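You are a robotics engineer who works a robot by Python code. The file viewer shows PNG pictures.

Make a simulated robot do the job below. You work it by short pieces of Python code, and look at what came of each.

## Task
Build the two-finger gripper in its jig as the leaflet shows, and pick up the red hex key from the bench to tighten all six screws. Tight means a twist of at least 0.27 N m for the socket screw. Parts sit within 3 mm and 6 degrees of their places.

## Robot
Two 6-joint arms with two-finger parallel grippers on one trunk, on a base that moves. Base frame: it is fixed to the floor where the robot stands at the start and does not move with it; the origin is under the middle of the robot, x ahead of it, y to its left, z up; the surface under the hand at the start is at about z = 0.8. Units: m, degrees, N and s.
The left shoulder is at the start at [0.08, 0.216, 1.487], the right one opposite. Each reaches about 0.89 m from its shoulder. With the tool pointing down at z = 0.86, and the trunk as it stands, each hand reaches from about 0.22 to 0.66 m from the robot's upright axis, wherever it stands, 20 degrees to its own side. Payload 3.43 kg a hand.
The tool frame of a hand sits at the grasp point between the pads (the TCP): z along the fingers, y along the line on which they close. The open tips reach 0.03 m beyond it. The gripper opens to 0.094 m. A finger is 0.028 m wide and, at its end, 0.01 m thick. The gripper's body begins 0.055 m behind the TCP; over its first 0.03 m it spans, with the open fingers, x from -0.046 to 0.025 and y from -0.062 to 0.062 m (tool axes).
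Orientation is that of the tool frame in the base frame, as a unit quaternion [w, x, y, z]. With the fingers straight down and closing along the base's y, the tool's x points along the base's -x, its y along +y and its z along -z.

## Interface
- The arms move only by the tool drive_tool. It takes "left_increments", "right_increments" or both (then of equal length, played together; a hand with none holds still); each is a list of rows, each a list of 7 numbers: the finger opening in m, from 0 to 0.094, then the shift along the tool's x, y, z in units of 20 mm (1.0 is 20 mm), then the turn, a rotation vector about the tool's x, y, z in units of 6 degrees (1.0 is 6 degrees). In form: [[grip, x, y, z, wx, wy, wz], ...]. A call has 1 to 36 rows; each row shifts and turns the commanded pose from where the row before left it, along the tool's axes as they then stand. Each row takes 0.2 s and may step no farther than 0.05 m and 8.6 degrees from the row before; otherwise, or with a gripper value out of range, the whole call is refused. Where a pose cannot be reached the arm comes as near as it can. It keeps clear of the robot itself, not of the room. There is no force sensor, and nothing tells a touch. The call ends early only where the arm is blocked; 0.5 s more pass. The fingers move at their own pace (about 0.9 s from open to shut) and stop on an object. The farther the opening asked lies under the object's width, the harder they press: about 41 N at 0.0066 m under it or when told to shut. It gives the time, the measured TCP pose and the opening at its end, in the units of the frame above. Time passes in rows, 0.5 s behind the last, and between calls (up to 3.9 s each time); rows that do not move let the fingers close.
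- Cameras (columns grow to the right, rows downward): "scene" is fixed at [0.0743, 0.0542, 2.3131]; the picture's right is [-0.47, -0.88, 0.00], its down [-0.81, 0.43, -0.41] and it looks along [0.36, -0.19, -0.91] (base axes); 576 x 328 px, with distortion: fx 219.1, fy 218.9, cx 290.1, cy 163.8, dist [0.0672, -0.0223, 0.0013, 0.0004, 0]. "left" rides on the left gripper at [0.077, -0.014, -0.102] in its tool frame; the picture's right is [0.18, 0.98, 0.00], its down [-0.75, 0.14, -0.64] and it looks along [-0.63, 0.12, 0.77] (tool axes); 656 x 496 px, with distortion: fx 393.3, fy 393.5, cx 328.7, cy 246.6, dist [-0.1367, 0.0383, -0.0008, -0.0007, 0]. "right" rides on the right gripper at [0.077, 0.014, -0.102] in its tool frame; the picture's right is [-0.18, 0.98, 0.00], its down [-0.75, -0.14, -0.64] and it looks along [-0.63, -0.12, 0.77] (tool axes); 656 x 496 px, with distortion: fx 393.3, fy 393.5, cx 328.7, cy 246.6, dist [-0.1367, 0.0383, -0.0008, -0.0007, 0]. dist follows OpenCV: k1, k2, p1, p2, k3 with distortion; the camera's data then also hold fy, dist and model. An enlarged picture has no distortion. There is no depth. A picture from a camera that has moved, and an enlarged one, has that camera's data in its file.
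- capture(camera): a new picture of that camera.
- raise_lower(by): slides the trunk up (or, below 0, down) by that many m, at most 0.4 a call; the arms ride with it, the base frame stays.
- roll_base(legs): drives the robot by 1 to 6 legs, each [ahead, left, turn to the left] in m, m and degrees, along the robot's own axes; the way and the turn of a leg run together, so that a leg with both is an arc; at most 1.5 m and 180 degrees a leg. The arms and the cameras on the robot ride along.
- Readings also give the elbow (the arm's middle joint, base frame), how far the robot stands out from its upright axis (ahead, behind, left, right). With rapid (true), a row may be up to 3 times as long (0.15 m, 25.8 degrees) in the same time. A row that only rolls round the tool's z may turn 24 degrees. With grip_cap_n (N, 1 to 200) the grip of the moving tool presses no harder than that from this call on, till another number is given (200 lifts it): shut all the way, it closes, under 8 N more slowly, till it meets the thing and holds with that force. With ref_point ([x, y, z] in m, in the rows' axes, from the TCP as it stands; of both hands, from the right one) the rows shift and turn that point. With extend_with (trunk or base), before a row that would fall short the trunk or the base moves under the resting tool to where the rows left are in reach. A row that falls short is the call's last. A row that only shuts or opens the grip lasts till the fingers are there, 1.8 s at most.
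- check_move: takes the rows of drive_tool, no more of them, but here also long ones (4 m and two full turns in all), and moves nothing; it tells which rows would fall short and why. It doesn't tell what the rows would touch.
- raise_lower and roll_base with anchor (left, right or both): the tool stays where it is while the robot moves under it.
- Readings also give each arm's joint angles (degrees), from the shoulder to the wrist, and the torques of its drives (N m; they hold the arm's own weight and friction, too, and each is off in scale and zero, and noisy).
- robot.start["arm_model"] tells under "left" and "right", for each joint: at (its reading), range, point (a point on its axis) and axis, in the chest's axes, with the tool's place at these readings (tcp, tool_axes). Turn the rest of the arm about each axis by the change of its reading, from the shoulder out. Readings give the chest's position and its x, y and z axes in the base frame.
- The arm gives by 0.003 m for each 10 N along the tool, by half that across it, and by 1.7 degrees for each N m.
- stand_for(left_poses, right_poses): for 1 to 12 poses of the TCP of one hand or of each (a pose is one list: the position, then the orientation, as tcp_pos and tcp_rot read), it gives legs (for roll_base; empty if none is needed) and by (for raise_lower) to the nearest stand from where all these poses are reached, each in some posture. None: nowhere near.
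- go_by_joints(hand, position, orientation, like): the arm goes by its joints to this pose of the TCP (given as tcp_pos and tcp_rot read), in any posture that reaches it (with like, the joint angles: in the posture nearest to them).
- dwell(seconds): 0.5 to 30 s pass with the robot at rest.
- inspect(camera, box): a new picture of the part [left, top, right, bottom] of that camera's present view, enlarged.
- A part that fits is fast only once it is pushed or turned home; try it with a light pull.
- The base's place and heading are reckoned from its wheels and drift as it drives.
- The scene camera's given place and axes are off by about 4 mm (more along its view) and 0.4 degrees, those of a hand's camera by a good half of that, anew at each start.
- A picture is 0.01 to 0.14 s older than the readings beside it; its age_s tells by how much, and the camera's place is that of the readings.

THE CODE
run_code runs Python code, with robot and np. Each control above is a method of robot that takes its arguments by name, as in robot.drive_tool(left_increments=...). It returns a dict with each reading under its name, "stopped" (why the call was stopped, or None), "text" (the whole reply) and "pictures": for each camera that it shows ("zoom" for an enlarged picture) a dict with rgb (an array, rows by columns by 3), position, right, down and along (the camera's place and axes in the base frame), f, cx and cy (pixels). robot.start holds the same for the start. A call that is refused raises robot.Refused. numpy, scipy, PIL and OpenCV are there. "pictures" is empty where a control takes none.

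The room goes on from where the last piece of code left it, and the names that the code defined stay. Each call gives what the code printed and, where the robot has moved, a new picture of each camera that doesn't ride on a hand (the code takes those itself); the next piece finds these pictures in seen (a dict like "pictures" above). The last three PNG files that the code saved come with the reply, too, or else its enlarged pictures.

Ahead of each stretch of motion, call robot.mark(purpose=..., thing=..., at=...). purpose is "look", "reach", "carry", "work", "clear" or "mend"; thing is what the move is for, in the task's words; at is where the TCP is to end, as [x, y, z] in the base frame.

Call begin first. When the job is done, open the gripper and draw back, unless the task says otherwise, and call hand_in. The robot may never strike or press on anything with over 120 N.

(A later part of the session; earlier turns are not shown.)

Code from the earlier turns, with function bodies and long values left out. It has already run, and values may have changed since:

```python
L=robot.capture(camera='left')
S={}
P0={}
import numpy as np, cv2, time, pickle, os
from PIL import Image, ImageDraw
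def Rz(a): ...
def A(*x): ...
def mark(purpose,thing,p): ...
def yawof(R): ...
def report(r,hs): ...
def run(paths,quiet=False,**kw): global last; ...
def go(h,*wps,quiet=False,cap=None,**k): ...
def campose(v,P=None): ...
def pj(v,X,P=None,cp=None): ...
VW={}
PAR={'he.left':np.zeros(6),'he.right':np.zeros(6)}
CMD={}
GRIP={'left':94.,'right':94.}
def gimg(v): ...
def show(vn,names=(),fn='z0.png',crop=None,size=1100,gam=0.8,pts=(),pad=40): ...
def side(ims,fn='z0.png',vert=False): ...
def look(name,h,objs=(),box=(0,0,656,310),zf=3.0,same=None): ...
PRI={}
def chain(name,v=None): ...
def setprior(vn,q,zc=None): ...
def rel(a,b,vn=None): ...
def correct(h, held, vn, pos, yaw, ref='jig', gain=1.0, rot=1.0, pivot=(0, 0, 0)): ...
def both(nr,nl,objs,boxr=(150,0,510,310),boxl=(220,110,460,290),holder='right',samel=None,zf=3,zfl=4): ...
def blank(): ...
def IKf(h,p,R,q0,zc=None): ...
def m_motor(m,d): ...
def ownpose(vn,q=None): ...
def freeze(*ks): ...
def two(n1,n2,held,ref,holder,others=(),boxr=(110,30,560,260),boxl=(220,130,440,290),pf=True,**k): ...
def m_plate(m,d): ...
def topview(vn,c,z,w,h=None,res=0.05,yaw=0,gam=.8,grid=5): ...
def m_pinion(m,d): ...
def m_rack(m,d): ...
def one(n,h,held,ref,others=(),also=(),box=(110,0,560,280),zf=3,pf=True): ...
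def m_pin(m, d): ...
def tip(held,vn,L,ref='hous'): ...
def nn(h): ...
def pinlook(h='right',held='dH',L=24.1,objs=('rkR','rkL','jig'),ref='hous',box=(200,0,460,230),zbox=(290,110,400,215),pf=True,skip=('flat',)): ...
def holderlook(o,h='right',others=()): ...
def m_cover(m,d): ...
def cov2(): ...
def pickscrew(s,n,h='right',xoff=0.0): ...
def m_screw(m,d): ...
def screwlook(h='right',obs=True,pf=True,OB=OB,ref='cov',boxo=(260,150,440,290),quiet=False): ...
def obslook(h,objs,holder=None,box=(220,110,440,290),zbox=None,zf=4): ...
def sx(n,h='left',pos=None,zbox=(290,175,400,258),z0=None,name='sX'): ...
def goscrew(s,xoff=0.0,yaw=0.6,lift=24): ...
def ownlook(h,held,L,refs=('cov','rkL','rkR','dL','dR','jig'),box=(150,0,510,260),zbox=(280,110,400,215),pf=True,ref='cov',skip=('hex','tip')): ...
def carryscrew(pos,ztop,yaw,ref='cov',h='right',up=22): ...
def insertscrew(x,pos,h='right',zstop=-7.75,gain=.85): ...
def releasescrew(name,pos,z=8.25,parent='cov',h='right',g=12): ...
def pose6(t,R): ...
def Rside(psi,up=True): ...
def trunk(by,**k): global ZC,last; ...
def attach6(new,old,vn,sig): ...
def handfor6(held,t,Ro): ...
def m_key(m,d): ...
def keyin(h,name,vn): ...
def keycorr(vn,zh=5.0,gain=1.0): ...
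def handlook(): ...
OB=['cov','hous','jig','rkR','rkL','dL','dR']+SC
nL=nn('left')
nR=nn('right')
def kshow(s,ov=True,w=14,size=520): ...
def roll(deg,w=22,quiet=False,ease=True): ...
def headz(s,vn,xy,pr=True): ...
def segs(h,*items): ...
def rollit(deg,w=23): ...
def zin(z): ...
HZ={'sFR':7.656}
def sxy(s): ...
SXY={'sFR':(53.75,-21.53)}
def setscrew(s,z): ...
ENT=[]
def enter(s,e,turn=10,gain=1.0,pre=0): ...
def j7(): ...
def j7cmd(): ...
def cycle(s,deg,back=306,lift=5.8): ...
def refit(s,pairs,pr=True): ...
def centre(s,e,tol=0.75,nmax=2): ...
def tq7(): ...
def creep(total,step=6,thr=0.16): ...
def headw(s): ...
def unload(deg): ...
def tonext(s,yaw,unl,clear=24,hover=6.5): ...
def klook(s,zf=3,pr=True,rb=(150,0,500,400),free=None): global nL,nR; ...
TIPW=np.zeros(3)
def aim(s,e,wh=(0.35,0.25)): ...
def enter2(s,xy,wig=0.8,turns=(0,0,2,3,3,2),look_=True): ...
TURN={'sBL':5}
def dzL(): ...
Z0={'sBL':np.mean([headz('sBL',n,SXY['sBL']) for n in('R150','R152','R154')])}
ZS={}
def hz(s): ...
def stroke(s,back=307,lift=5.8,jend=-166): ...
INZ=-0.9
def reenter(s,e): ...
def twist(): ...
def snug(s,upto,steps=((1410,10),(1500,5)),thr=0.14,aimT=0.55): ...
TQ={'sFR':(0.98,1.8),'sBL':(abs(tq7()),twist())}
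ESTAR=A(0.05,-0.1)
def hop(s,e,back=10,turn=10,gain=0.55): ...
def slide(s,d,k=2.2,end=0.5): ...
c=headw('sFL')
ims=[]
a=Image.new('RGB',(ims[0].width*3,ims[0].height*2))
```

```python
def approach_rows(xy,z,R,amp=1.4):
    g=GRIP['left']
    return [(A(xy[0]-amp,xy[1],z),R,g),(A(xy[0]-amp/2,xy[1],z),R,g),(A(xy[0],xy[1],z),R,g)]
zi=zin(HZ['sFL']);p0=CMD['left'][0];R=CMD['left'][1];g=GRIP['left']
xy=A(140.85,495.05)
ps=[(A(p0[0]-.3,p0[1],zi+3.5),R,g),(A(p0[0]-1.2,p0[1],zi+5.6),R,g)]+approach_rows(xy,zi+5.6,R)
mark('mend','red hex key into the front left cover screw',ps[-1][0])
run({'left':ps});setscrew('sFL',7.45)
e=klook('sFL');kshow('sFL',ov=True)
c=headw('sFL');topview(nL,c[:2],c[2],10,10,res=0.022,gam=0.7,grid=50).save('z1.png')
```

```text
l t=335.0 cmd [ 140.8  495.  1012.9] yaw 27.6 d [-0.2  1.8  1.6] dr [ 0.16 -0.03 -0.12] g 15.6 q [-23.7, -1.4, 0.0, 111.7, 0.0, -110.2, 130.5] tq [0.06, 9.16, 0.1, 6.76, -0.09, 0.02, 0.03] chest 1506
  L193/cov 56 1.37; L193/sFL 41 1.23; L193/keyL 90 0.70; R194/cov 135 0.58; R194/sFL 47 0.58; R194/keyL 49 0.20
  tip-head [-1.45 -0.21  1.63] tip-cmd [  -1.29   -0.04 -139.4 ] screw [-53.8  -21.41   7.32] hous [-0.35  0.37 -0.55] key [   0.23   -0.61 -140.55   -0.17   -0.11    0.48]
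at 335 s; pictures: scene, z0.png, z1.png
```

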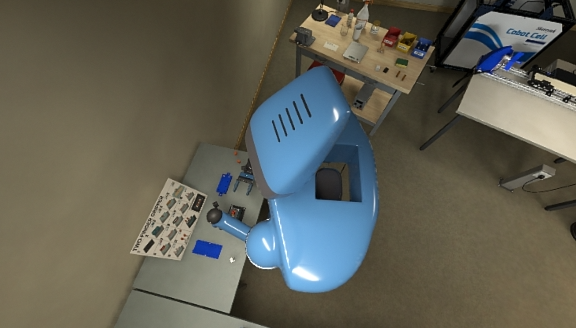

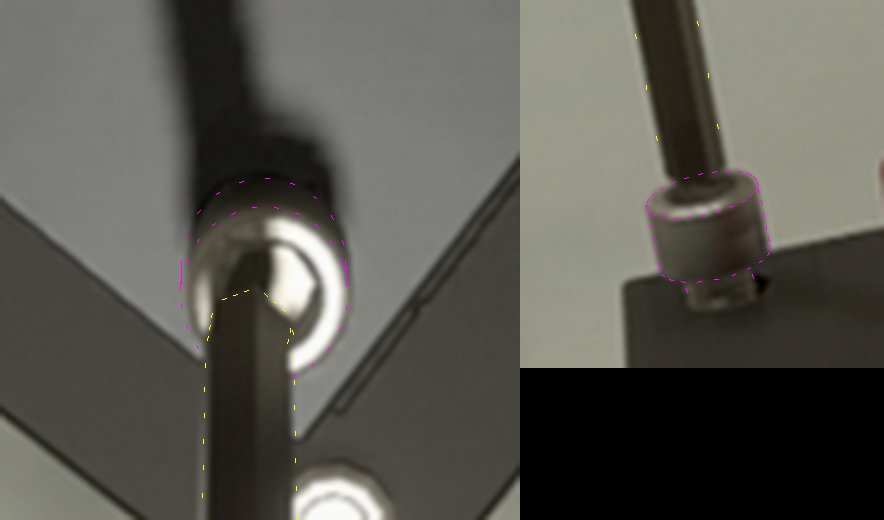

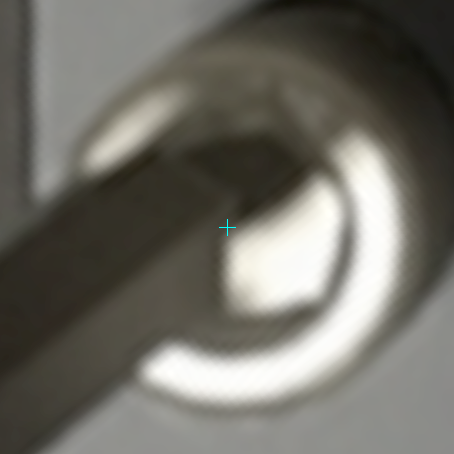

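```python
last=robot.dwell(seconds=0.5);report(last,['left'])
e=klook('sFL')
c=headw('sFL');topview(nL,c[:2],c[2],10,10,res=0.015,gam=0.7,grid=50).save('z1.png')
```

```text
l t=335.5 cmd [ 140.8  495.  1012.9] yaw 27.6 d [-0.2  1.8  1.7] dr [ 0.16 -0.03 -0.12] g 15.6 q [-23.7, -1.4, 0.0, 111.7, 0.0, -110.2, 130.5] tq [0.29, 8.67, 0.26, 7.12, 0.05, 0.0, -0.02] chest 1506
  L195/cov 57 1.31; L195/sFL 40 1.00; L195/keyL 90 0.75; R196/cov 135 0.58; R196/sFL 49 0.55; R196/keyL 49 0.21
  tip-head [-1.44 -0.1   1.65] tip-cmd [  -1.22    0.1  -139.34] screw [-53.75 -21.4    7.34] hous [-0.34  0.39 -0.54] key [   0.22   -0.6  -140.55   -0.17   -0.1     0.49]
at 336 s; pictures: scene, z1.png
```

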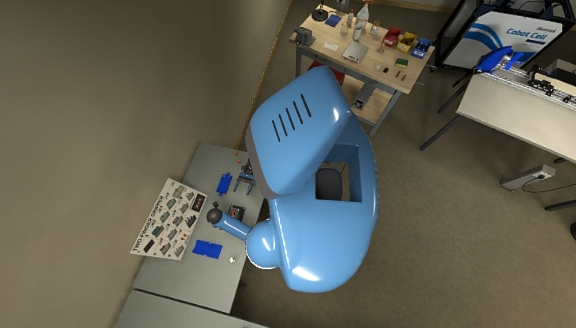

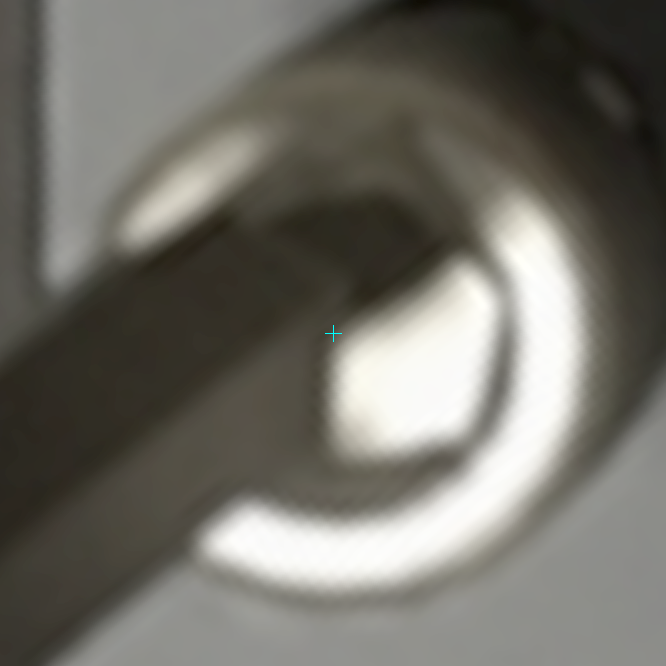

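```python
def hovercorr(s,e,tol=0.38,nmax=4,gain=0.75,turn=0):
    for i in range(nmax):
        d=e[:2]-ESTAR
        if np.linalg.norm(d)<=tol and not turn: break
        dz=-0.25 if e[2]>1.7 else 0
        go('left',dict(p=CMD['left'][0]+A(*(-d*gain),dz),turn=[0,0,-turn],w=6,n=2),ease=False,quiet=True);turn=0
        e=klook(s,pr=False);print('   hover',np.round(e,2),'eps',np.round(TIPW[:2]-CMD['left'][0][:2],2),last['t'])
    return e
def plunge(s,turn=6):
    p=CMD['left'][0].copy();p[2]=zin(HZ[s])
    its=[dict(p=p,n=3,ease=False)]+([dict(turn=[0,0,-turn],w=6,ease=False)] if turn else [])
    run({'left':segs('left',*its)},quiet=True);TURN[s]+=turn
    e=klook(s,pr=False);print('   landed',np.round(e,2),'eps',np.round(TIPW[:2]-CMD['left'][0][:2],2),'dz %.1f'%dzL(),last['t']);return e
ESTAR=A(0.1,-0.1)
TURN['sFL']=329.4+3+11.6
e=hovercorr('sFL',e,turn=11.6)
if np.linalg.norm(e[:2]-ESTAR)<.5:
    mark('work','turn the front left cover screw in with the red hex key',A(*CMD['left'][0][:2],zin(HZ['sFL'])))
    e=plunge('sFL')
kshow('sFL',ov=False)
```

```text
hover [-0.03  0.02  1.29] eps [-1.01  0.2 ] 336.4
   landed [ 0.31 -0.18 -2.43] eps [-0.68  0.08] dz 2.4 337.5
at 337 s; pictures: scene, z0.png
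```

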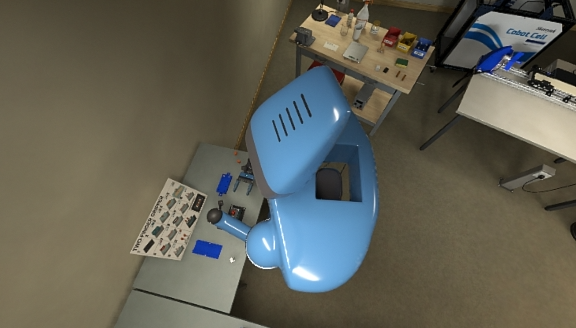

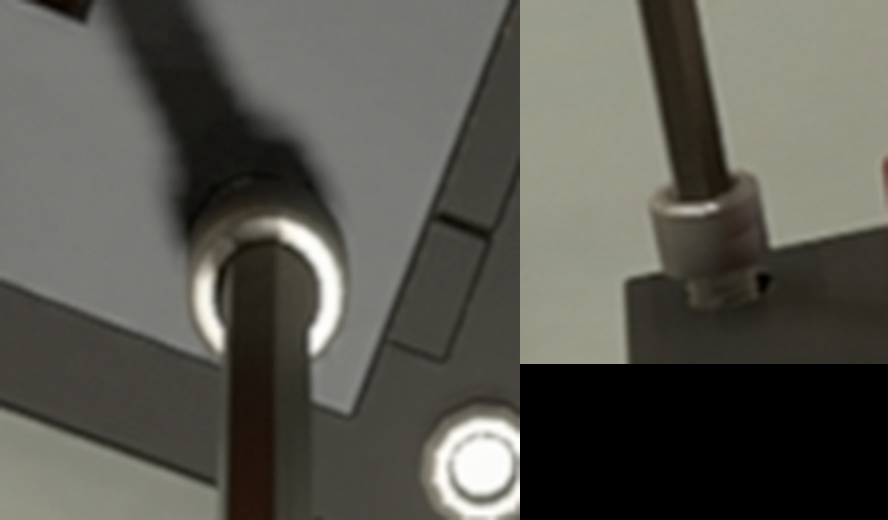

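```python
def stroke(s,back=304,lift=7.0,hov=5.5,jend=-166):
    deg=j7cmd()-jend;TURN[s]+=deg;HZ[s]=hz(s)
    p=CMD['left'][0].copy();p[2]=zin(HZ[s])
    run({'left':segs('left',rollit(deg),dict(p=p+A(0,0,lift),n=2,ease=False),rollit(-back),dict(p=p+A(0,0,hov),n=1,ease=False))},quiet=True)
    setscrew(s,Z0[s]-TURN[s]*.8/360);PRI['p.'+s][1][2]=.3;e=klook(s,pr=False);z=headz(s,nR,SXY[s],pr=False)
    ZS.setdefault(s,[]).append(z+TURN[s]*.8/360-Z0[s])
    print('turned %.0f head z seen %.2f lag %.2f'%(TURN[s],z,ZS[s][-1]),'hover',np.round(e,2),'eps',np.round(TIPW[:2]-CMD['left'][0][:2],2),'key',np.round(PAR['p.keyL'],2),last['t'],last['stopped'])
    TURN[s]-=back-300
    return e
def reenter(s,e):
    assert np.linalg.norm(e[:2])<2.4
    e=hovercorr(s,e);assert np.linalg.norm(e[:2]-ESTAR)<.6,'not centred'
    e=plunge(s)
    assert e[2]<INZ,'not in'
    return e
ESTAR=A(0.15,-0.1)
for i in range(3):
    e=stroke('sFL');assert abs(ZS['sFL'][-1])<.25 and abs(tq7())<.2
    e=reenter('sFL',e)
kshow('sFL',ov=False);print(TURN,ZS['sFL'])
```

```text
turned 629 head z seen 6.73 lag -0.01 hover [0.16 0.19 1.55] eps [-0.57  0.26] key [   0.3    -0.31 -140.55   -0.05   -0.14    0.49] 344.5 None
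   landed [ 0.37 -0.08 -2.31] eps [-0.53  0.  ] dz 2.6 345.7
turned 929 head z seen 6.02 lag -0.05 hover [0.63 0.28 2.02] eps [-0.21  0.19] key [   0.49   -0.69 -140.55   -0.21   -0.21    0.44] 352.9 None
   hover [0.71 0.18 1.43] eps [0.32 0.34] 353.4
   hover [ 0.04 -0.66  1.72] eps [-0.07 -0.22] 354.3
   hover [ 0.12 -0.33  1.75] eps [-0.03 -0.31] 354.7
   landed [ 0.52 -0.02 -2.23] eps [0.15 0.08] dz 2.6 355.9
turned 1229 head z seen 5.40 lag -0.00 hover [ 0.56 -0.13  1.68] eps [ 0.36 -0.13] key [   0.55   -0.89 -140.55   -0.3    -0.24    0.39] 363.1 None
   hover [0.41 0.38 1.67] eps [0.58 0.3 ] 363.6
   hover [0.44 0.44 1.66] eps [0.79 0.7 ] 364.1
   hover [-0.44 -0.81  2.34] eps [ 0.11 -0.08] 364.6
   hover [ 0.61 -0.2   2.2 ] eps [ 0.7  -0.08] 365.2
   landed [ 0.41 -0.08 -2.21] eps [0.37 0.16] dz 2.8 366.6
{'sBL': 1447.02, 'sFL': np.float64(1231.3)} [np.float64(0.08466555339281001), np.float64(-0.0077419130845211015), np.float64(-0.05084753192312874), np.float64(-0.0049666469870484065)]
at 367 s; pictures: scene, z0.png
```

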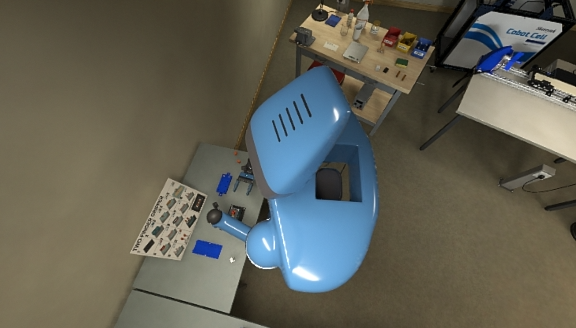

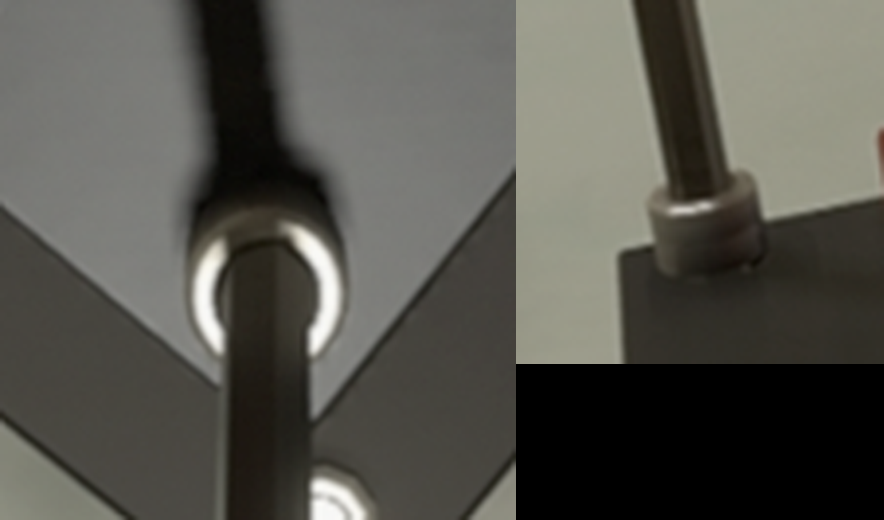

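```python
def snug(s,upto=1415,aimT=0.56):
    if upto>TURN[s]: roll(upto-TURN[s],quiet=True);TURN[s]=upto
    out=[(round(TURN[s]),tq7(),round(twist(),1))]
    while abs(tq7())<aimT and j7cmd()>-166:
        T=abs(tq7());st=float(np.clip((0.46-T)*58,4,20))
        go('left',dict(turn=[0,0,-st],w=12),ease=False,quiet=True);TURN[s]+=st
        out.append((round(float(TURN[s]),1),tq7(),round(float(twist()),1),round(1000*last['left_gripper_width'],1),last['t']))
        if last['stopped'] or len(out)>8: break
    print(out);TQ[s]=(abs(tq7()),round(float(twist()),1))
mark('work','tighten the front left cover screw with the red hex key',CMD['left'][0])
snug('sFL',1418)
HZ['sFL']=5.15;setscrew('sFL',4.95);e=klook('sFL');headz('sFL',nR,SXY['sFL']);kshow('sFL',ov=False)
c=headw('sBR');side([topview(vn,c[:2],c[2],11,11,res=0.03,gam=0.8,grid=50) for vn in('L147','L151','L193','L195')],'z1.png')
```

```text
[(1418, -0.09, np.float64(-0.6)), (1438.0, -0.44, 0.3, 15.6, 369.8), (1442.0, -0.53, 0.2, 15.6, 370.5), (1446.0, -0.6, 0.6, 15.6, 371.0)]
  L227/cov 49 0.81; L227/sFL 39 0.29; L227/keyL 76 0.74; R228/cov 123 0.75; R228/sFL 41 0.52; R228/keyL 51 0.26
  tip-head [-0.19 -0.11 -2.91] tip-cmd [   0.2     0.28 -138.63] screw [-53.52 -21.37   4.97] hous [-0.22  0.22 -0.56] key [   0.43    0.57 -140.55    0.23   -0.18    0.75]
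R228 [-53.5   -21.628   5.077] res 0.31
at 371 s; pictures: scene, z0.png, z1.png
```

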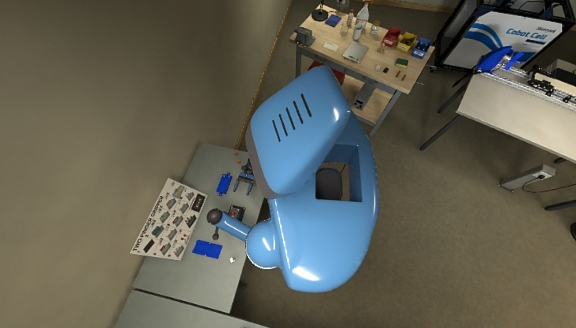

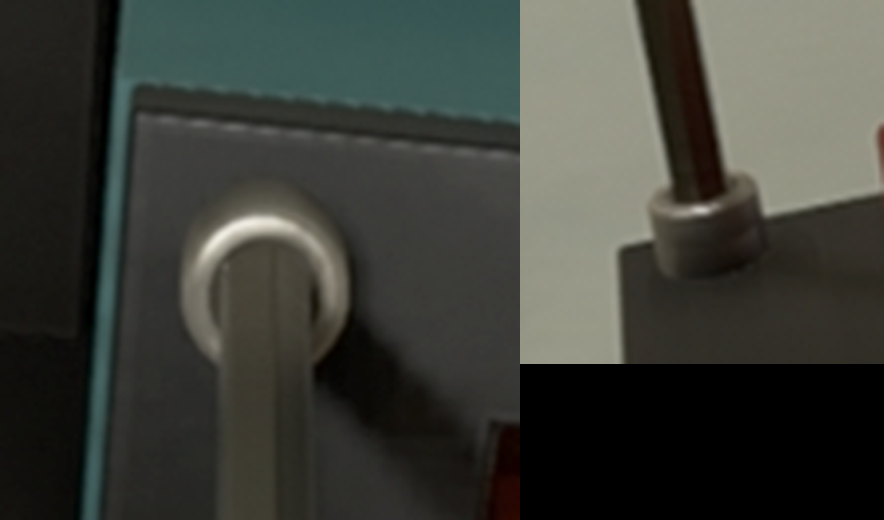

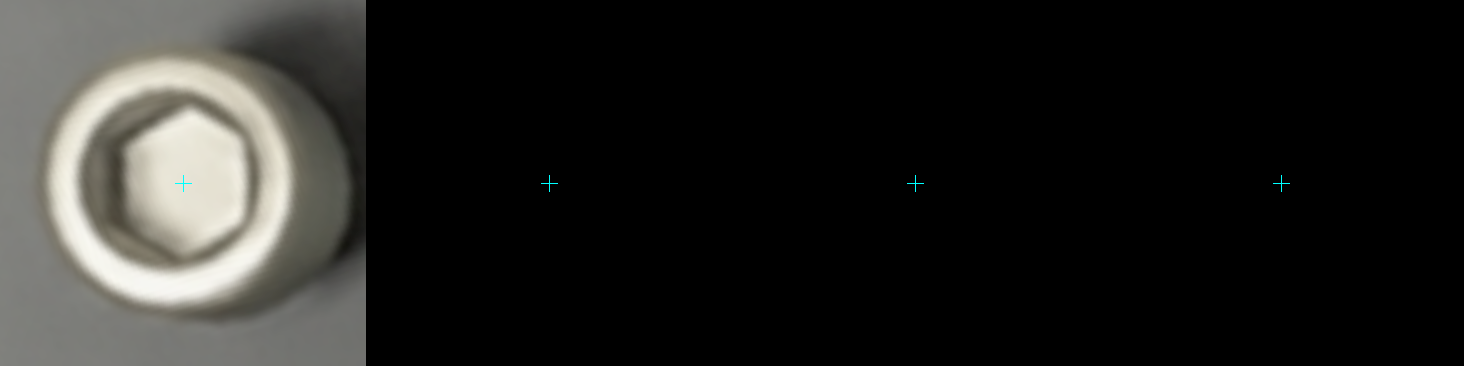

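```python
OFF=A(-0.3,0.4)
ps,pe=tonext('sBR',28,6,hover=5.9)
mark('carry','red hex key to the back right cover screw',pe)
run({'left':ps},rapid=True)
PRI['p.sBR']=(PAR['p.sBR'].copy(),A(.4,.4,.3,1,1,0));PAR['p.keyL']=A(.4,-.3,-140.55,0,-.18,.45)
e=klook('sBR');e=klook('sBR');kshow('sBR',ov=True)
c=headw('sBR');topview(nL,c[:2],c[2],12,12,res=0.025,gam=0.8,grid=50).save('z1.png')
Z0['sBR']=np.mean([headz('sBR',n,SXY['sBR']) for n in('R172','R176',nR)])
```

```text
goal q [ -37.2   10.5    0.    97.4    0.  -107.9  144.5]
turn 207.99999999999991 206.89999999999998
l t=374.5 cmd [ 249.2  536.9 1013.9] yaw 28.0 d [-0.6  1.4  1.1] dr [ 0.04 -0.25 -0.39] g 15.6 q [-36.9, 10.5, 0.0, 97.6, 0.3, -108.0, 144.0] tq [0.08, 12.83, 0.48, 6.88, -0.11, 0.05, -0.08] chest 1507
  L229/cov 55 0.42; L229/sBR 41 1.21; L229/keyL 92 0.56; R230/cov 113 0.74; R230/sBR 48 0.32; R230/keyL 50 0.36
  tip-head [0.06 0.36 1.64] tip-cmd [  -0.82    0.95 -139.39] screw [53.72 20.81  8.3 ] hous [-0.52  0.23 -0.53] key [   0.1     0.53 -140.55    0.25   -0.09    0.45]
  L231/cov 54 0.39; L231/sBR 41 1.12; L231/keyL 94 0.62; R232/cov 113 0.74; R232/sBR 47 0.29; R232/keyL 50 0.34
  tip-head [0.08 0.35 1.65] tip-cmd [  -0.85    0.96 -139.4 ] screw [53.68 20.84  8.27] hous [-0.54  0.21 -0.52] key [   0.08    0.55 -140.55    0.27   -0.07    0.49]
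R172 [53.9   20.744  8.49 ] res 0.20
R176 [53.9   20.665  8.45 ] res 0.21
R232 [53.9   20.69   8.449] res 0.21
at 374 s; pictures: scene, z0.png, z1.png
```

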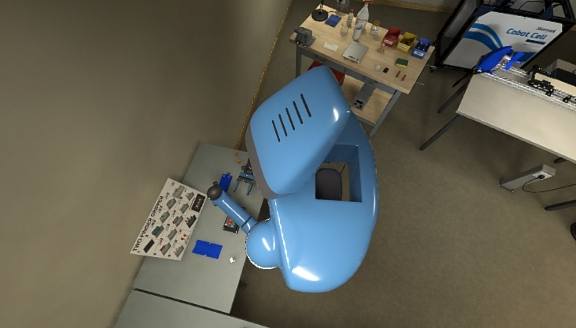

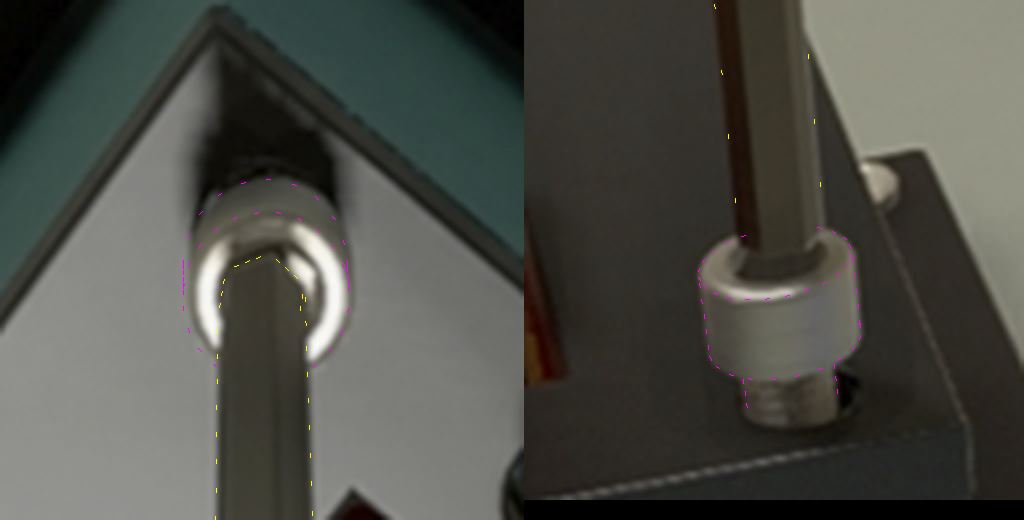

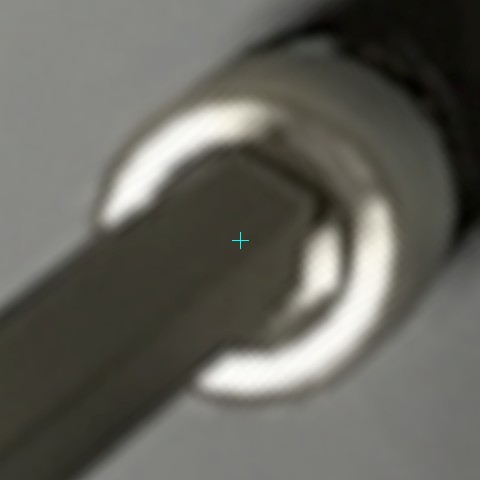

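```python
ESTAR=A(0.2,-0.05);TURN['sBR']=0
mark('work','turn the back right cover screw in with the red hex key',A(*CMD['left'][0][:2],zin(8.35)))
e=hovercorr('sBR',e,tol=.4);assert np.linalg.norm(e[:2]-ESTAR)<.6
e=plunge('sBR',turn=10)
kshow('sBR',ov=False)
assert e[2]<INZ
for i in range(4):
    e=stroke('sBR');assert abs(ZS['sBR'][-1])<.25 and abs(tq7())<.2
    e=hovercorr('sBR',e,tol=.45);assert np.linalg.norm(e[:2]-ESTAR)<.6,'not centred'
    e=plunge('sBR');kshow('sBR',ov=False);assert e[2]<INZ,'not in'
print(TURN,ZS['sBR'])
```

```text
hover [ 0.19 -0.34  2.12] eps [-0.72  0.55] 374.9
   landed [ 0.14  0.01 -2.49] eps [-0.79  0.93] dz 2.4 376.3
turned 311 head z seen 7.75 lag -0.02 hover [-0.04 -0.15  1.75] eps [-0.93  0.69] key [   0.08    0.04 -140.55    0.07   -0.09    0.38] 383.7 None
   landed [ 0.24  0.08 -2.43] eps [-0.69  0.89] dz 2.5 384.8
turned 611 head z seen 7.10 lag -0.00 hover [0.42 0.06 1.48] eps [-0.33  0.92] key [  -0.09    0.08 -140.55    0.07   -0.03    0.29] 391.8 None
   landed [ 0.78 -0.63  0.34] eps [0.06 0.23] dz 5.2 393.0
Traceback (most recent call last):
  File "code158", line 10, in <module>
    e=plunge('sBR');kshow('sBR',ov=False);assert e[2]<INZ,'not in'
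                                                 ^^^^^^^^
AssertionError: not in
at 393 s; pictures: scene, z0.png
```

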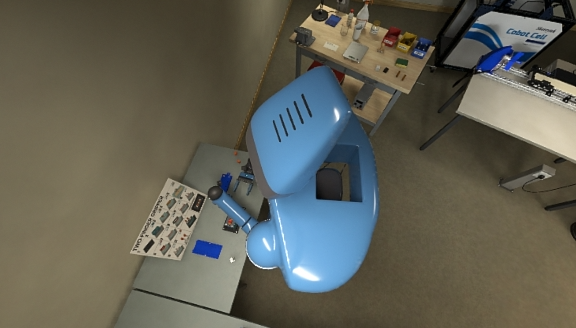

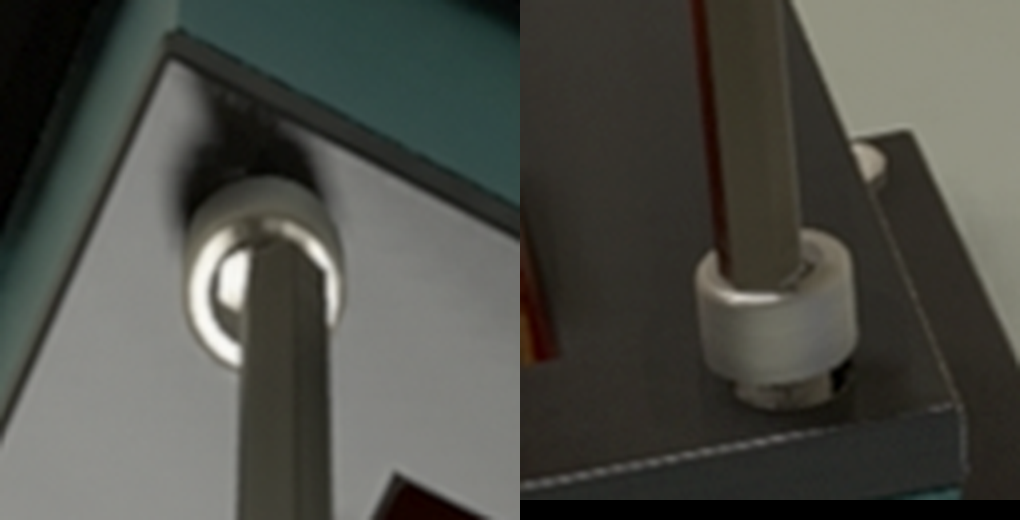

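```python
def relift(s,e,back=2):
    p=CMD['left'][0]+A(*(-(e[:2]-ESTAR)*0.5),0);zi=zin(HZ[s])
    mark('mend','red hex key into the screw socket',A(p[0],p[1],zi))
    run({'left':segs('left',dict(p=A(p[0],p[1],zi+6.3),turn=[0,0,back],n=2,ease=False),dict(p=A(p[0],p[1],zi+5.4),n=1,ease=False))},quiet=True);TURN[s]-=back
    e=klook(s,pr=False);print('   relift',np.round(e,2),'eps',np.round(TIPW[:2]-CMD['left'][0][:2],2));return e
e=relift('sBR',e)
e=hovercorr('sBR',e,tol=.4)
c=headw('sBR');topview(nL,c[:2],c[2],10,10,res=0.02,gam=0.7,grid=50).save('z1.png');print(yawof(CMD['left'][1]))
assert np.linalg.norm(e[:2]-ESTAR)<.6
e=plunge('sBR');kshow('sBR',ov=False)
```

```text
relift [-0.69 -0.25  2.28] eps [-1.28  0.46]
   hover [ 0.11 -0.62  1.68] eps [-1.04 -0.18] 394.6
   hover [ 0.17 -0.57  1.63] eps [-1.07 -0.54] 395.1
   hover [0.1  0.66 1.56] eps [-1.25  0.43] 395.6
   hover [-0.02  0.51  1.38] eps [-1.37  0.81] 396.1
17.40000000000002
Traceback (most recent call last):
  File "code159", line 9, in <module>
    assert np.linalg.norm(e[:2]-ESTAR)<.6
           ^^^^^^^^^^^^^^^^^^^^^^^^^^^^^^
AssertionError
at 396 s; pictures: scene, z1.png
```

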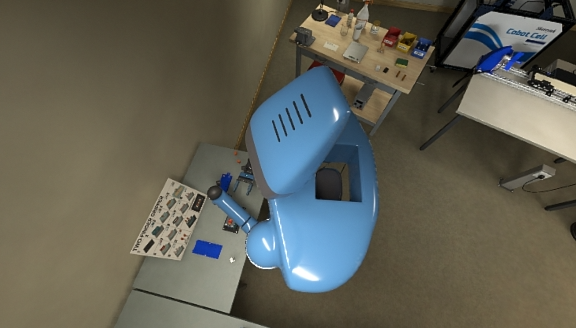

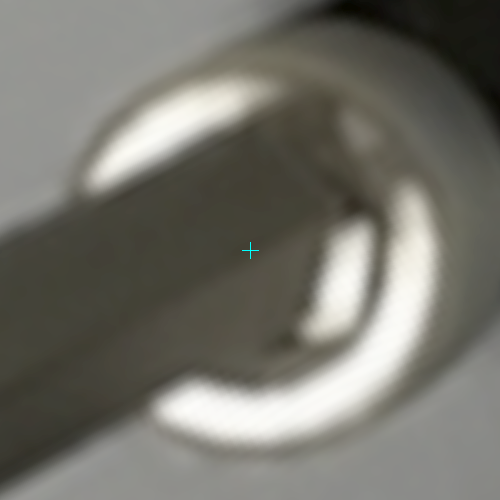

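```python
def plunge(s,turn=6,d=(0,0)):
    p0=CMD['left'][0].copy();p=p0+A(d[0],d[1],0);p[2]=zin(HZ[s])
    its=[dict(p=A(p[0],p[1],p0[2]-1.0),n=1,ease=False),dict(p=p,n=2,ease=False)]+([dict(turn=[0,0,-turn],w=6,ease=False)] if turn else [])
    run({'left':segs('left',*its)},quiet=True);TURN[s]+=turn
    e=klook(s,pr=False);print('   landed',np.round(e,2),'eps',np.round(TIPW[:2]-CMD['left'][0][:2],2),'dz %.1f'%dzL(),last['t']);return e
mark('work','turn the back right cover screw in with the red hex key',A(*CMD['left'][0][:2],zin(HZ['sBR'])))
e=plunge('sBR',d=(0,-.3));kshow('sBR',ov=False)
```

```text
landed [ 0.21  0.   -2.49] eps [-1.2   0.61] dz 2.5 397.3
at 397 s; pictures: scene, z0.png
```

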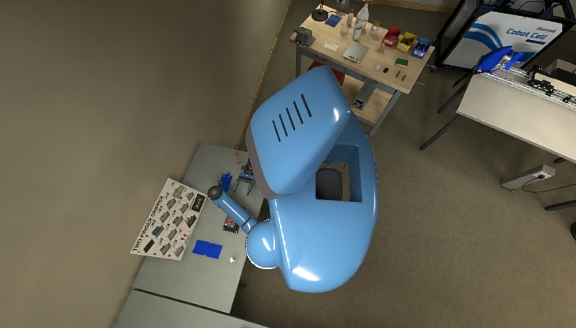

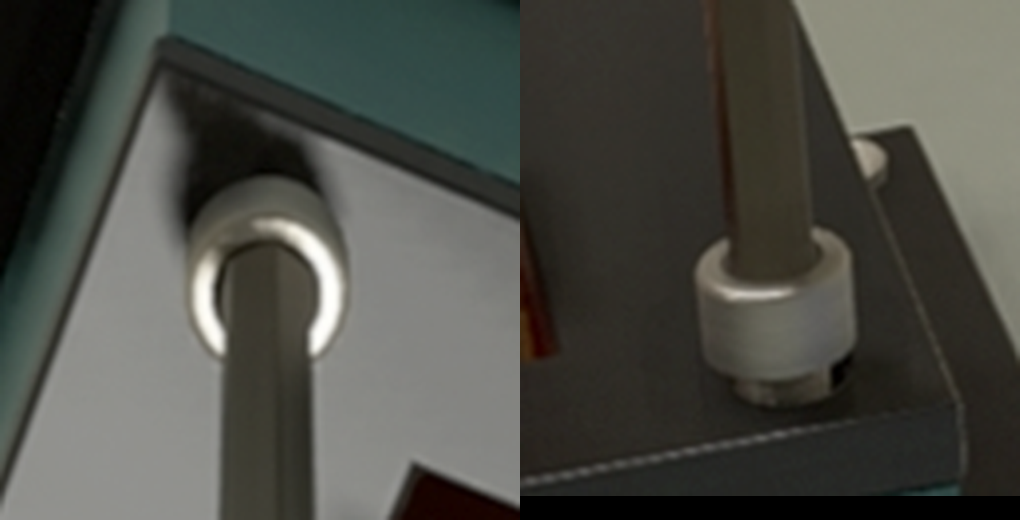

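```python
EM=A(-0.8,0.65)
def reenter(s,e,turn=6):
    global EM
    for attempt in range(3):
        for i in range(4):
            assert np.linalg.norm(e[:2])<2.6
            eps=TIPW[:2]-CMD['left'][0][:2]
            d=ESTAR-(e[:2]+A(.3,.6)*(EM-eps));EM=.8*EM+.2*eps
            if (abs(d[0])<.45 and abs(d[1])<.7) or i==3: break
            go('left',dict(p=CMD['left'][0]+A(*(d*.9),-0.25 if e[2]>1.8 else 0),n=2),ease=False,quiet=True)
            e=klook(s,pr=False);print('   hover',np.round(e,2),'eps',np.round(TIPW[:2]-CMD['left'][0][:2],2),last['t'])
        mark('work','turn the screw in with the red hex key',A(*CMD['left'][0][:2],zin(HZ[s])))
        e=plunge(s,turn=turn,d=d)
        if e[2]>INZ and np.linalg.norm(e[:2]-ESTAR)<0.4:
            roll(8,w=4,ease=False,quiet=True);TURN[s]+=8;e=klook(s,pr=False);print('   turned on',np.round(e,2));assert e[2]<INZ,'centred but not in'
        if e[2]<INZ: return e
        if attempt==1: break
        e=relift(s,e)
    raise Exception('not in')
for i in range(2):
    e=stroke('sBR');assert abs(ZS['sBR'][-1])<.25 and abs(tq7())<.2
    e=reenter('sBR',e)
print(TURN,ZS['sBR'])
mark('work','tighten the back right cover screw with the red hex key',CMD['left'][0])
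snug('sBR',1420)
HZ['sBR']=5.15;setscrew('sBR',5.2);e=klook('sBR');headz('sBR',nR,SXY['sBR']);kshow('sBR',ov=False);print(TQ)
```

```text
turned 911 head z seen 6.37 lag -0.06 hover [0.88 0.36 2.59] eps [-0.38  1.01] key [  -0.1    -0.03 -140.55    0.02   -0.02    0.29] 404.3 None
   hover [0.18 0.37 2.15] eps [-0.67  1.3 ] 404.8
   landed [ 0.25 -0.04 -2.54] eps [-0.51  0.95] dz 2.0 406.0
turned 1211 head z seen 5.71 lag -0.07 hover [ 0.49 -0.09  1.92] eps [-0.07  0.57] key [  -0.     -0.06 -140.55    0.01   -0.06    0.26] 413.0 None
   landed [ 0.18  0.04 -2.24] eps [-0.4   0.82] dz 3.1 414.2
{'sBL': 1447.02, 'sFL': 1446.0, 'sBR': np.float64(1212.6)} [np.float64(-0.023213679644703333), np.float64(-0.0031661534774318767), np.float64(-0.06440726281704556), np.float64(-0.06648042900513573)]
[(1420, -0.17, np.float64(-0.1)), (1436.8, -0.48, 0.3, 15.6, 417.6), (1440.8, -0.43, 0.3, 15.6, 418.1), (1444.8, -0.63, 1.0, 15.7, 418.5)]
  L267/cov 69 1.35; L267/sBR 41 0.71; L267/keyL 73 0.70; R268/cov 101 0.69; R268/sBR 41 0.23; R268/keyL 52 0.27
  tip-head [-0.14 -0.03 -2.55] tip-cmd [  -0.34    0.75 -137.95] screw [54.18 20.72  5.32] hous [-0.29  0.31 -0.61] key [   0.03   -0.28 -140.55   -0.05   -0.1     0.78]
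R268 [53.9   20.718  5.219] res 0.19
{'sFR': (0.98, 1.8), 'sBL': (0.94, 1.4), 'sFL': (0.6, 0.6), 'sBR': (0.63, 1.0)}
at 418 s; pictures: scene, z0.png
```

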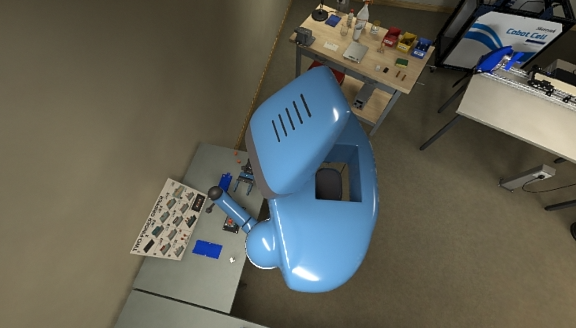

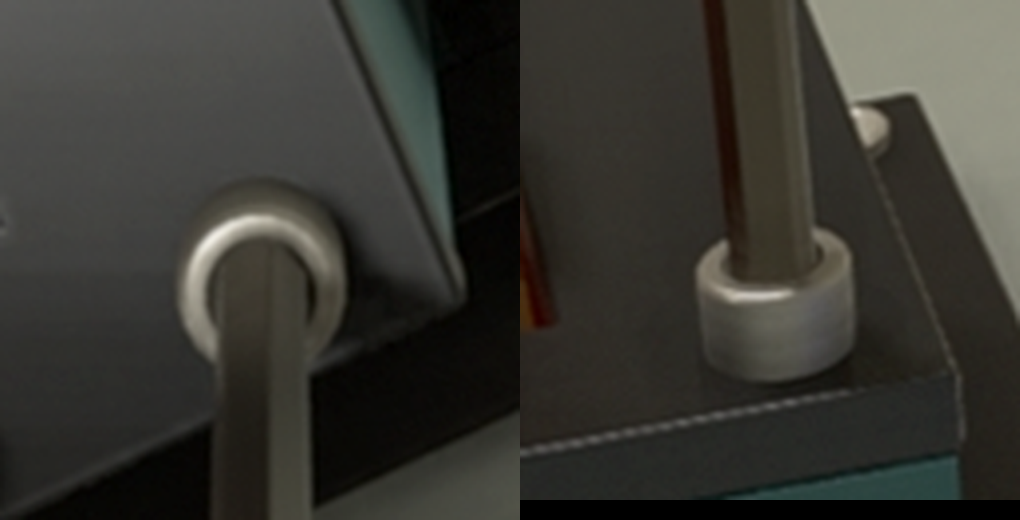

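```python
print([f for f in sorted(os.listdir('/workdir')) if 'zoom' not in f and 'scene' not in f][:80], os.getcwd())
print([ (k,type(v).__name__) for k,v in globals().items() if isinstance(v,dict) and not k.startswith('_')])
print(list(S.keys()),list(P0.keys()))
print([(k,np.round(v['cmd'][0]).tolist(),round(yawof(v['cmd'][1]))) for k,v in VW.items() if int(''.join(c for c in k if c.isdigit()) or 0)<111])
nF=nn('right');look(nF,'right',list(OB),box=(130,40,330,260),zf=5)
show(nF,[],fn='z0.png',size=1200)
```

```text
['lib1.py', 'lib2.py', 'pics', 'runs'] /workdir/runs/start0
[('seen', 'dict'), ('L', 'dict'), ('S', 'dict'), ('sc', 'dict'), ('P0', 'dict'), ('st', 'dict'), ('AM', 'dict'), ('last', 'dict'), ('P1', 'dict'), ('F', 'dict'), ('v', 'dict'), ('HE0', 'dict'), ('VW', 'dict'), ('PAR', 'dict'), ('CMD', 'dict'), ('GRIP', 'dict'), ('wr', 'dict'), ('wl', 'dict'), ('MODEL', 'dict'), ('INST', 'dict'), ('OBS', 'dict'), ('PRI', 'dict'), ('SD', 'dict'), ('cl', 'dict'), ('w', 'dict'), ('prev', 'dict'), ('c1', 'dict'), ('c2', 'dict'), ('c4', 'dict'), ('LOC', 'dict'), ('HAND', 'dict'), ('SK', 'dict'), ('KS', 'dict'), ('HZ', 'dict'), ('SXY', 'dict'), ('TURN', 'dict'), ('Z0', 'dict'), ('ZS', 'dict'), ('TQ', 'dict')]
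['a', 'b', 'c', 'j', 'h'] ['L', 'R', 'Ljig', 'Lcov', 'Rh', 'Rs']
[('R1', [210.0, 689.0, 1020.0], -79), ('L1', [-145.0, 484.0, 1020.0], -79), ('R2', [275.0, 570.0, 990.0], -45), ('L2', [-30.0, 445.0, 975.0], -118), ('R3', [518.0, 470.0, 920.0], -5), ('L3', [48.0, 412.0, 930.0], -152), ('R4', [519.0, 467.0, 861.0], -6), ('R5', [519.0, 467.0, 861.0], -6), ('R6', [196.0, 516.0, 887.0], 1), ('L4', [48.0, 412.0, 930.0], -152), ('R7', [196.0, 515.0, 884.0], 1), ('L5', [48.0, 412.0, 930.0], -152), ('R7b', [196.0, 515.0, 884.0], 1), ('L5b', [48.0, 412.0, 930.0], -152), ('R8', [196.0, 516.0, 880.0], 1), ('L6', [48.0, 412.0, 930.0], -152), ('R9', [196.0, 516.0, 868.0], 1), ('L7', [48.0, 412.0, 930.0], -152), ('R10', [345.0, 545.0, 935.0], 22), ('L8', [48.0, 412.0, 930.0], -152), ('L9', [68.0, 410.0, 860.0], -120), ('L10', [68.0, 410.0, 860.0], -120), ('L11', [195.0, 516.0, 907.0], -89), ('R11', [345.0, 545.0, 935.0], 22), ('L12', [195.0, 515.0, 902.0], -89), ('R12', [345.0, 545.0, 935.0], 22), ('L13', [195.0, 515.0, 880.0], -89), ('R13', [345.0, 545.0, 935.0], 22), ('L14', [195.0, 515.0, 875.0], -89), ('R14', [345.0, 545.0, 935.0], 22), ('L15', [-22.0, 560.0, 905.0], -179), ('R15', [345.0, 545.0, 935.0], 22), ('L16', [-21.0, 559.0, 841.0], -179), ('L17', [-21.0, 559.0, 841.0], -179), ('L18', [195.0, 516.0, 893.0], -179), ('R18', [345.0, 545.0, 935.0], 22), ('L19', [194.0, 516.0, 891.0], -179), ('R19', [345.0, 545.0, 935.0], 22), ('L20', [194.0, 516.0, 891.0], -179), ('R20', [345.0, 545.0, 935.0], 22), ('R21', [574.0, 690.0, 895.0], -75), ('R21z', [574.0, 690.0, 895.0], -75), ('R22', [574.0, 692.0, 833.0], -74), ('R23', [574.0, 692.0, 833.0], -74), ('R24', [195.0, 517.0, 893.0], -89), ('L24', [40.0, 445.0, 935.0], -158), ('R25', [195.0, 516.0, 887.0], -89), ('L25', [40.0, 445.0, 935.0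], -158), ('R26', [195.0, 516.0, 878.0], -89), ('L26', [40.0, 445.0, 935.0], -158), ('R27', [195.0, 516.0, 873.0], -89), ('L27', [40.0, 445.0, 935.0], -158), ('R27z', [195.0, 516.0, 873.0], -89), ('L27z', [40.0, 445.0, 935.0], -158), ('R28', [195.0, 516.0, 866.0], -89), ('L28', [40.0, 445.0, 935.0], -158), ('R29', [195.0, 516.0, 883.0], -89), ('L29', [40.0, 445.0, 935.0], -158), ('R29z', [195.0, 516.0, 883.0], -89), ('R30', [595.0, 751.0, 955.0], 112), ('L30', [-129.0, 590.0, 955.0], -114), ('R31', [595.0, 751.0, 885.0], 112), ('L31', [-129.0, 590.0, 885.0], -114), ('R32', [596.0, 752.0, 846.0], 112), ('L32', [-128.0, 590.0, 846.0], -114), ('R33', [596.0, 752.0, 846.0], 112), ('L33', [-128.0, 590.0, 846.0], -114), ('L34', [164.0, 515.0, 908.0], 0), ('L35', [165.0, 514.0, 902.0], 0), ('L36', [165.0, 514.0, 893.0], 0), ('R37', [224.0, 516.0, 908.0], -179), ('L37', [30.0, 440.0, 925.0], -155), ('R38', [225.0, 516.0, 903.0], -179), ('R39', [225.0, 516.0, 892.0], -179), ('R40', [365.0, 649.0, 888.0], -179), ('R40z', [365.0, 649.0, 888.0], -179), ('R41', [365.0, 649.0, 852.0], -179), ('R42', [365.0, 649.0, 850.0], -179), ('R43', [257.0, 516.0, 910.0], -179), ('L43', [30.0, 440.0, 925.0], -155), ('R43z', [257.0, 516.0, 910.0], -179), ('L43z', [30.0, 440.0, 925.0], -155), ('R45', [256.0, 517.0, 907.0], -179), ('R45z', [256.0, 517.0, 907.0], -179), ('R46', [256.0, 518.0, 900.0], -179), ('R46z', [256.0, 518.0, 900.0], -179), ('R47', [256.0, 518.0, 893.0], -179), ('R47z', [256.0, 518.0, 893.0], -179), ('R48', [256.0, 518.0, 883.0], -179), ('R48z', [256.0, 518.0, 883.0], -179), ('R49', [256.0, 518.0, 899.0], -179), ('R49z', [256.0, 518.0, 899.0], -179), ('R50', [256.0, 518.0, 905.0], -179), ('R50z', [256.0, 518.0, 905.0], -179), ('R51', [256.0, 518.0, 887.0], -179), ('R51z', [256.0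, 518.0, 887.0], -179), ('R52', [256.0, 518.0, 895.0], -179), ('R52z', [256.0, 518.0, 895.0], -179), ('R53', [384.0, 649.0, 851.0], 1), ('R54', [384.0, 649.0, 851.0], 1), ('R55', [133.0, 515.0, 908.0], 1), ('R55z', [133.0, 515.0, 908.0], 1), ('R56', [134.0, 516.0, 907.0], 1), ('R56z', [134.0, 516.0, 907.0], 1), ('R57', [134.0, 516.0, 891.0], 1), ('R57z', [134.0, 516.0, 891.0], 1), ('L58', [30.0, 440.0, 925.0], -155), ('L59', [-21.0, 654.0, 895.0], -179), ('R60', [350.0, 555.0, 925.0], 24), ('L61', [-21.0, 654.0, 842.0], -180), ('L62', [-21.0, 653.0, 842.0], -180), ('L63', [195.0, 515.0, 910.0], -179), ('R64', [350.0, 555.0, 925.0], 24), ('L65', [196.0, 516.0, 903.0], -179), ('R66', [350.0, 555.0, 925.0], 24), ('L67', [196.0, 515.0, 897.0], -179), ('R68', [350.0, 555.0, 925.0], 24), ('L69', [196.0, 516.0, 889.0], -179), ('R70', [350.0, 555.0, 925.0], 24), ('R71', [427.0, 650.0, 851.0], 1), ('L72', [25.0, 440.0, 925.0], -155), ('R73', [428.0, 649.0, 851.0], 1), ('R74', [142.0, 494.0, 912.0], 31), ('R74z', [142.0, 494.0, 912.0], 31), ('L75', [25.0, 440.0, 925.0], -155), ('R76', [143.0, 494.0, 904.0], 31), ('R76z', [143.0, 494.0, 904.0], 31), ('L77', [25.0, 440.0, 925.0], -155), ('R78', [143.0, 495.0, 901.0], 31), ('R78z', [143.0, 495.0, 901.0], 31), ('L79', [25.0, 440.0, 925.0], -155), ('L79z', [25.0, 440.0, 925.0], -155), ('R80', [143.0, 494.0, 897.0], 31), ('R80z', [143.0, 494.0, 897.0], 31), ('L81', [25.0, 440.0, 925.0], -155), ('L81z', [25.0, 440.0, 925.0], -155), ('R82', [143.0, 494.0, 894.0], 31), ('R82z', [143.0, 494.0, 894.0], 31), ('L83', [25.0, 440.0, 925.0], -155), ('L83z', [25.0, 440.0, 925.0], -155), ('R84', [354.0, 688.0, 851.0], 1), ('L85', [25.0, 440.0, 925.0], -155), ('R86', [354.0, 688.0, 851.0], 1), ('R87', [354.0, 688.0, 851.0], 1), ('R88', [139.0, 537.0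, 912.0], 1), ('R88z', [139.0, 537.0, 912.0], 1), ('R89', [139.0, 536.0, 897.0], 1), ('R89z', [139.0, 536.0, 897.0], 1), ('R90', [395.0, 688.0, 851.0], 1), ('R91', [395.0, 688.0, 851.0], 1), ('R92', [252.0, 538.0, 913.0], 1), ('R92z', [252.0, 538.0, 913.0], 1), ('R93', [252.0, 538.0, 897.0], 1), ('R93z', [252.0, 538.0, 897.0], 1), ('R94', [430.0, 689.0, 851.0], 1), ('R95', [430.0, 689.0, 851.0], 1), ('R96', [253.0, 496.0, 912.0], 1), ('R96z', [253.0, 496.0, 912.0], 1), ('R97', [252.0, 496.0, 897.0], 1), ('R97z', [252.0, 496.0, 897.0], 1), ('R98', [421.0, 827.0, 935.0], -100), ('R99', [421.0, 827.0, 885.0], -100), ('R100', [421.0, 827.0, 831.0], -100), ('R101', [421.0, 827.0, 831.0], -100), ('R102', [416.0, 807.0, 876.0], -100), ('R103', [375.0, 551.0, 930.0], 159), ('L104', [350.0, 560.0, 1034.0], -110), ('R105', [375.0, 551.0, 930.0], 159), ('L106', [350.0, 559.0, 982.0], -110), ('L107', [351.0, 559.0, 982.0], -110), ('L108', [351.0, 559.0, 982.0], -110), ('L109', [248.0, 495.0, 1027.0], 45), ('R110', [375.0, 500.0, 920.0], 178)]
at 418 s; pictures: z0.png
```

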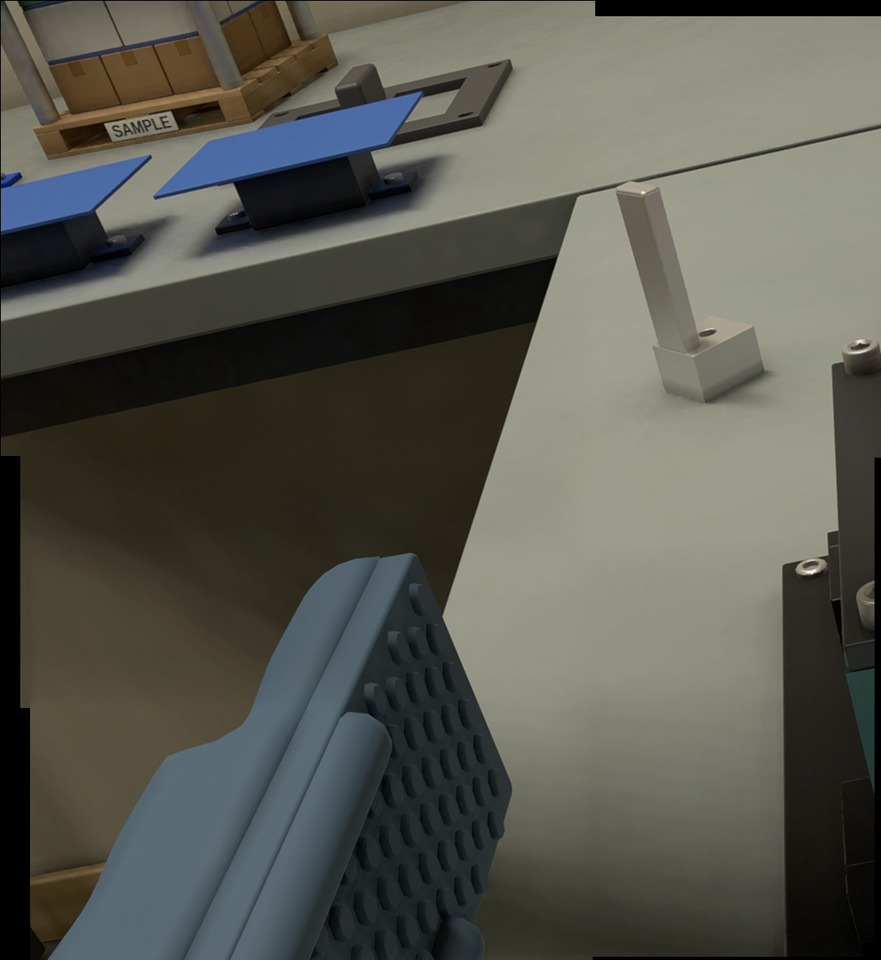

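```python
print([k for k in L.keys()],[type(x) for x in L.values()]);print(os.listdir('.')[-30:]);print([f for f in os.listdir('.') if not f[0].isdigit()])
for nm,X in(('f1',A(-42,450,820)),('f2',A(650,432,820)),('p1',A(600,630,812)),('p2',A(660,675,812))):
    out=[]
    for k,v in VW.items():
        c,Q=campose(v);Y=(X-c)@Q
        if Y[2]<30: continue
        uv=pj(v,X)[0];H,Wd=v['ok'].shape
        if 20<uv[0]<Wd-20 and 20<uv[1]<H-20 and v['ok'][int(uv[1]),int(uv[0])]: out.append((k,int(np.linalg.norm(Y))))
    print(nm,out[:60])
def around(vn,X,w,size=520,objs=(),gam=.8):
    v=VW[vn];uv=pj(v,X)[0];r=w*v['f']/np.linalg.norm(X-campose(v)[0])
    return show(vn,list(objs),fn=None,crop=[uv[0]-r,uv[1]-r,uv[0]+r,uv[1]+r],size=size*1.25,gam=gam)
side([around(vn,A(-42,450,828),50) for vn in('L1','L2','R10')],'z0.png')
```

```text
['stopped', 'text', 'taken', 'pictures'] [<class 'NoneType'>, <class 'str'>, <class 'str'>, <class 'dict'>]
['now.json', '.link', 'r.png', '.new', '.mark', 'z0.png', '.shown', 'z1.png', 'l.png', 'printed.txt', 'pics', 'z2.png']
['now.json', '.link', 'r.png', '.new', '.mark', 'z0.png', '.shown', 'z1.png', 'l.png', 'printed.txt', 'pics', 'z2.png']
f1 [('L2', 257), ('R10', 541), ('L15', 213), ('R103', 556), ('R105', 556), ('R110', 553), ('R112', 553), ('R114', 553), ('R116', 553), ('R118', 553), ('R120', 553), ('R122', 553), ('R124', 553), ('R126', 553), ('R128', 553), ('R130', 553), ('R132', 553), ('R134', 553), ('R136', 553), ('R138', 553), ('R140', 553), ('R142', 553), ('R144', 553), ('R146', 553), ('R148', 553), ('R150', 553), ('R152', 553), ('R154', 553), ('R156', 553), ('L157', 399), ('R158', 553), ('R160', 553), ('R162', 553), ('R164', 553), ('R166', 553), ('R168', 553), ('R170', 553), ('R172', 553), ('R174', 553), ('R176', 553), ('L177', 377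), ('R178', 553), ('L179', 379), ('R180', 553), ('L181', 386), ('R182', 553), ('L183', 388), ('R184', 553), ('L185', 388), ('R186', 553), ('L187', 388), ('R188', 553), ('L189', 388), ('R190', 553), ('L191', 388), ('R192', 553), ('L193', 388), ('R194', 553), ('L195', 388), ('R196', 553)]
f2 [('L3', 714)]
p1 []
p2 [('R21', 212), ('R30', 299)]
at 418 s; pictures: z0.png
```

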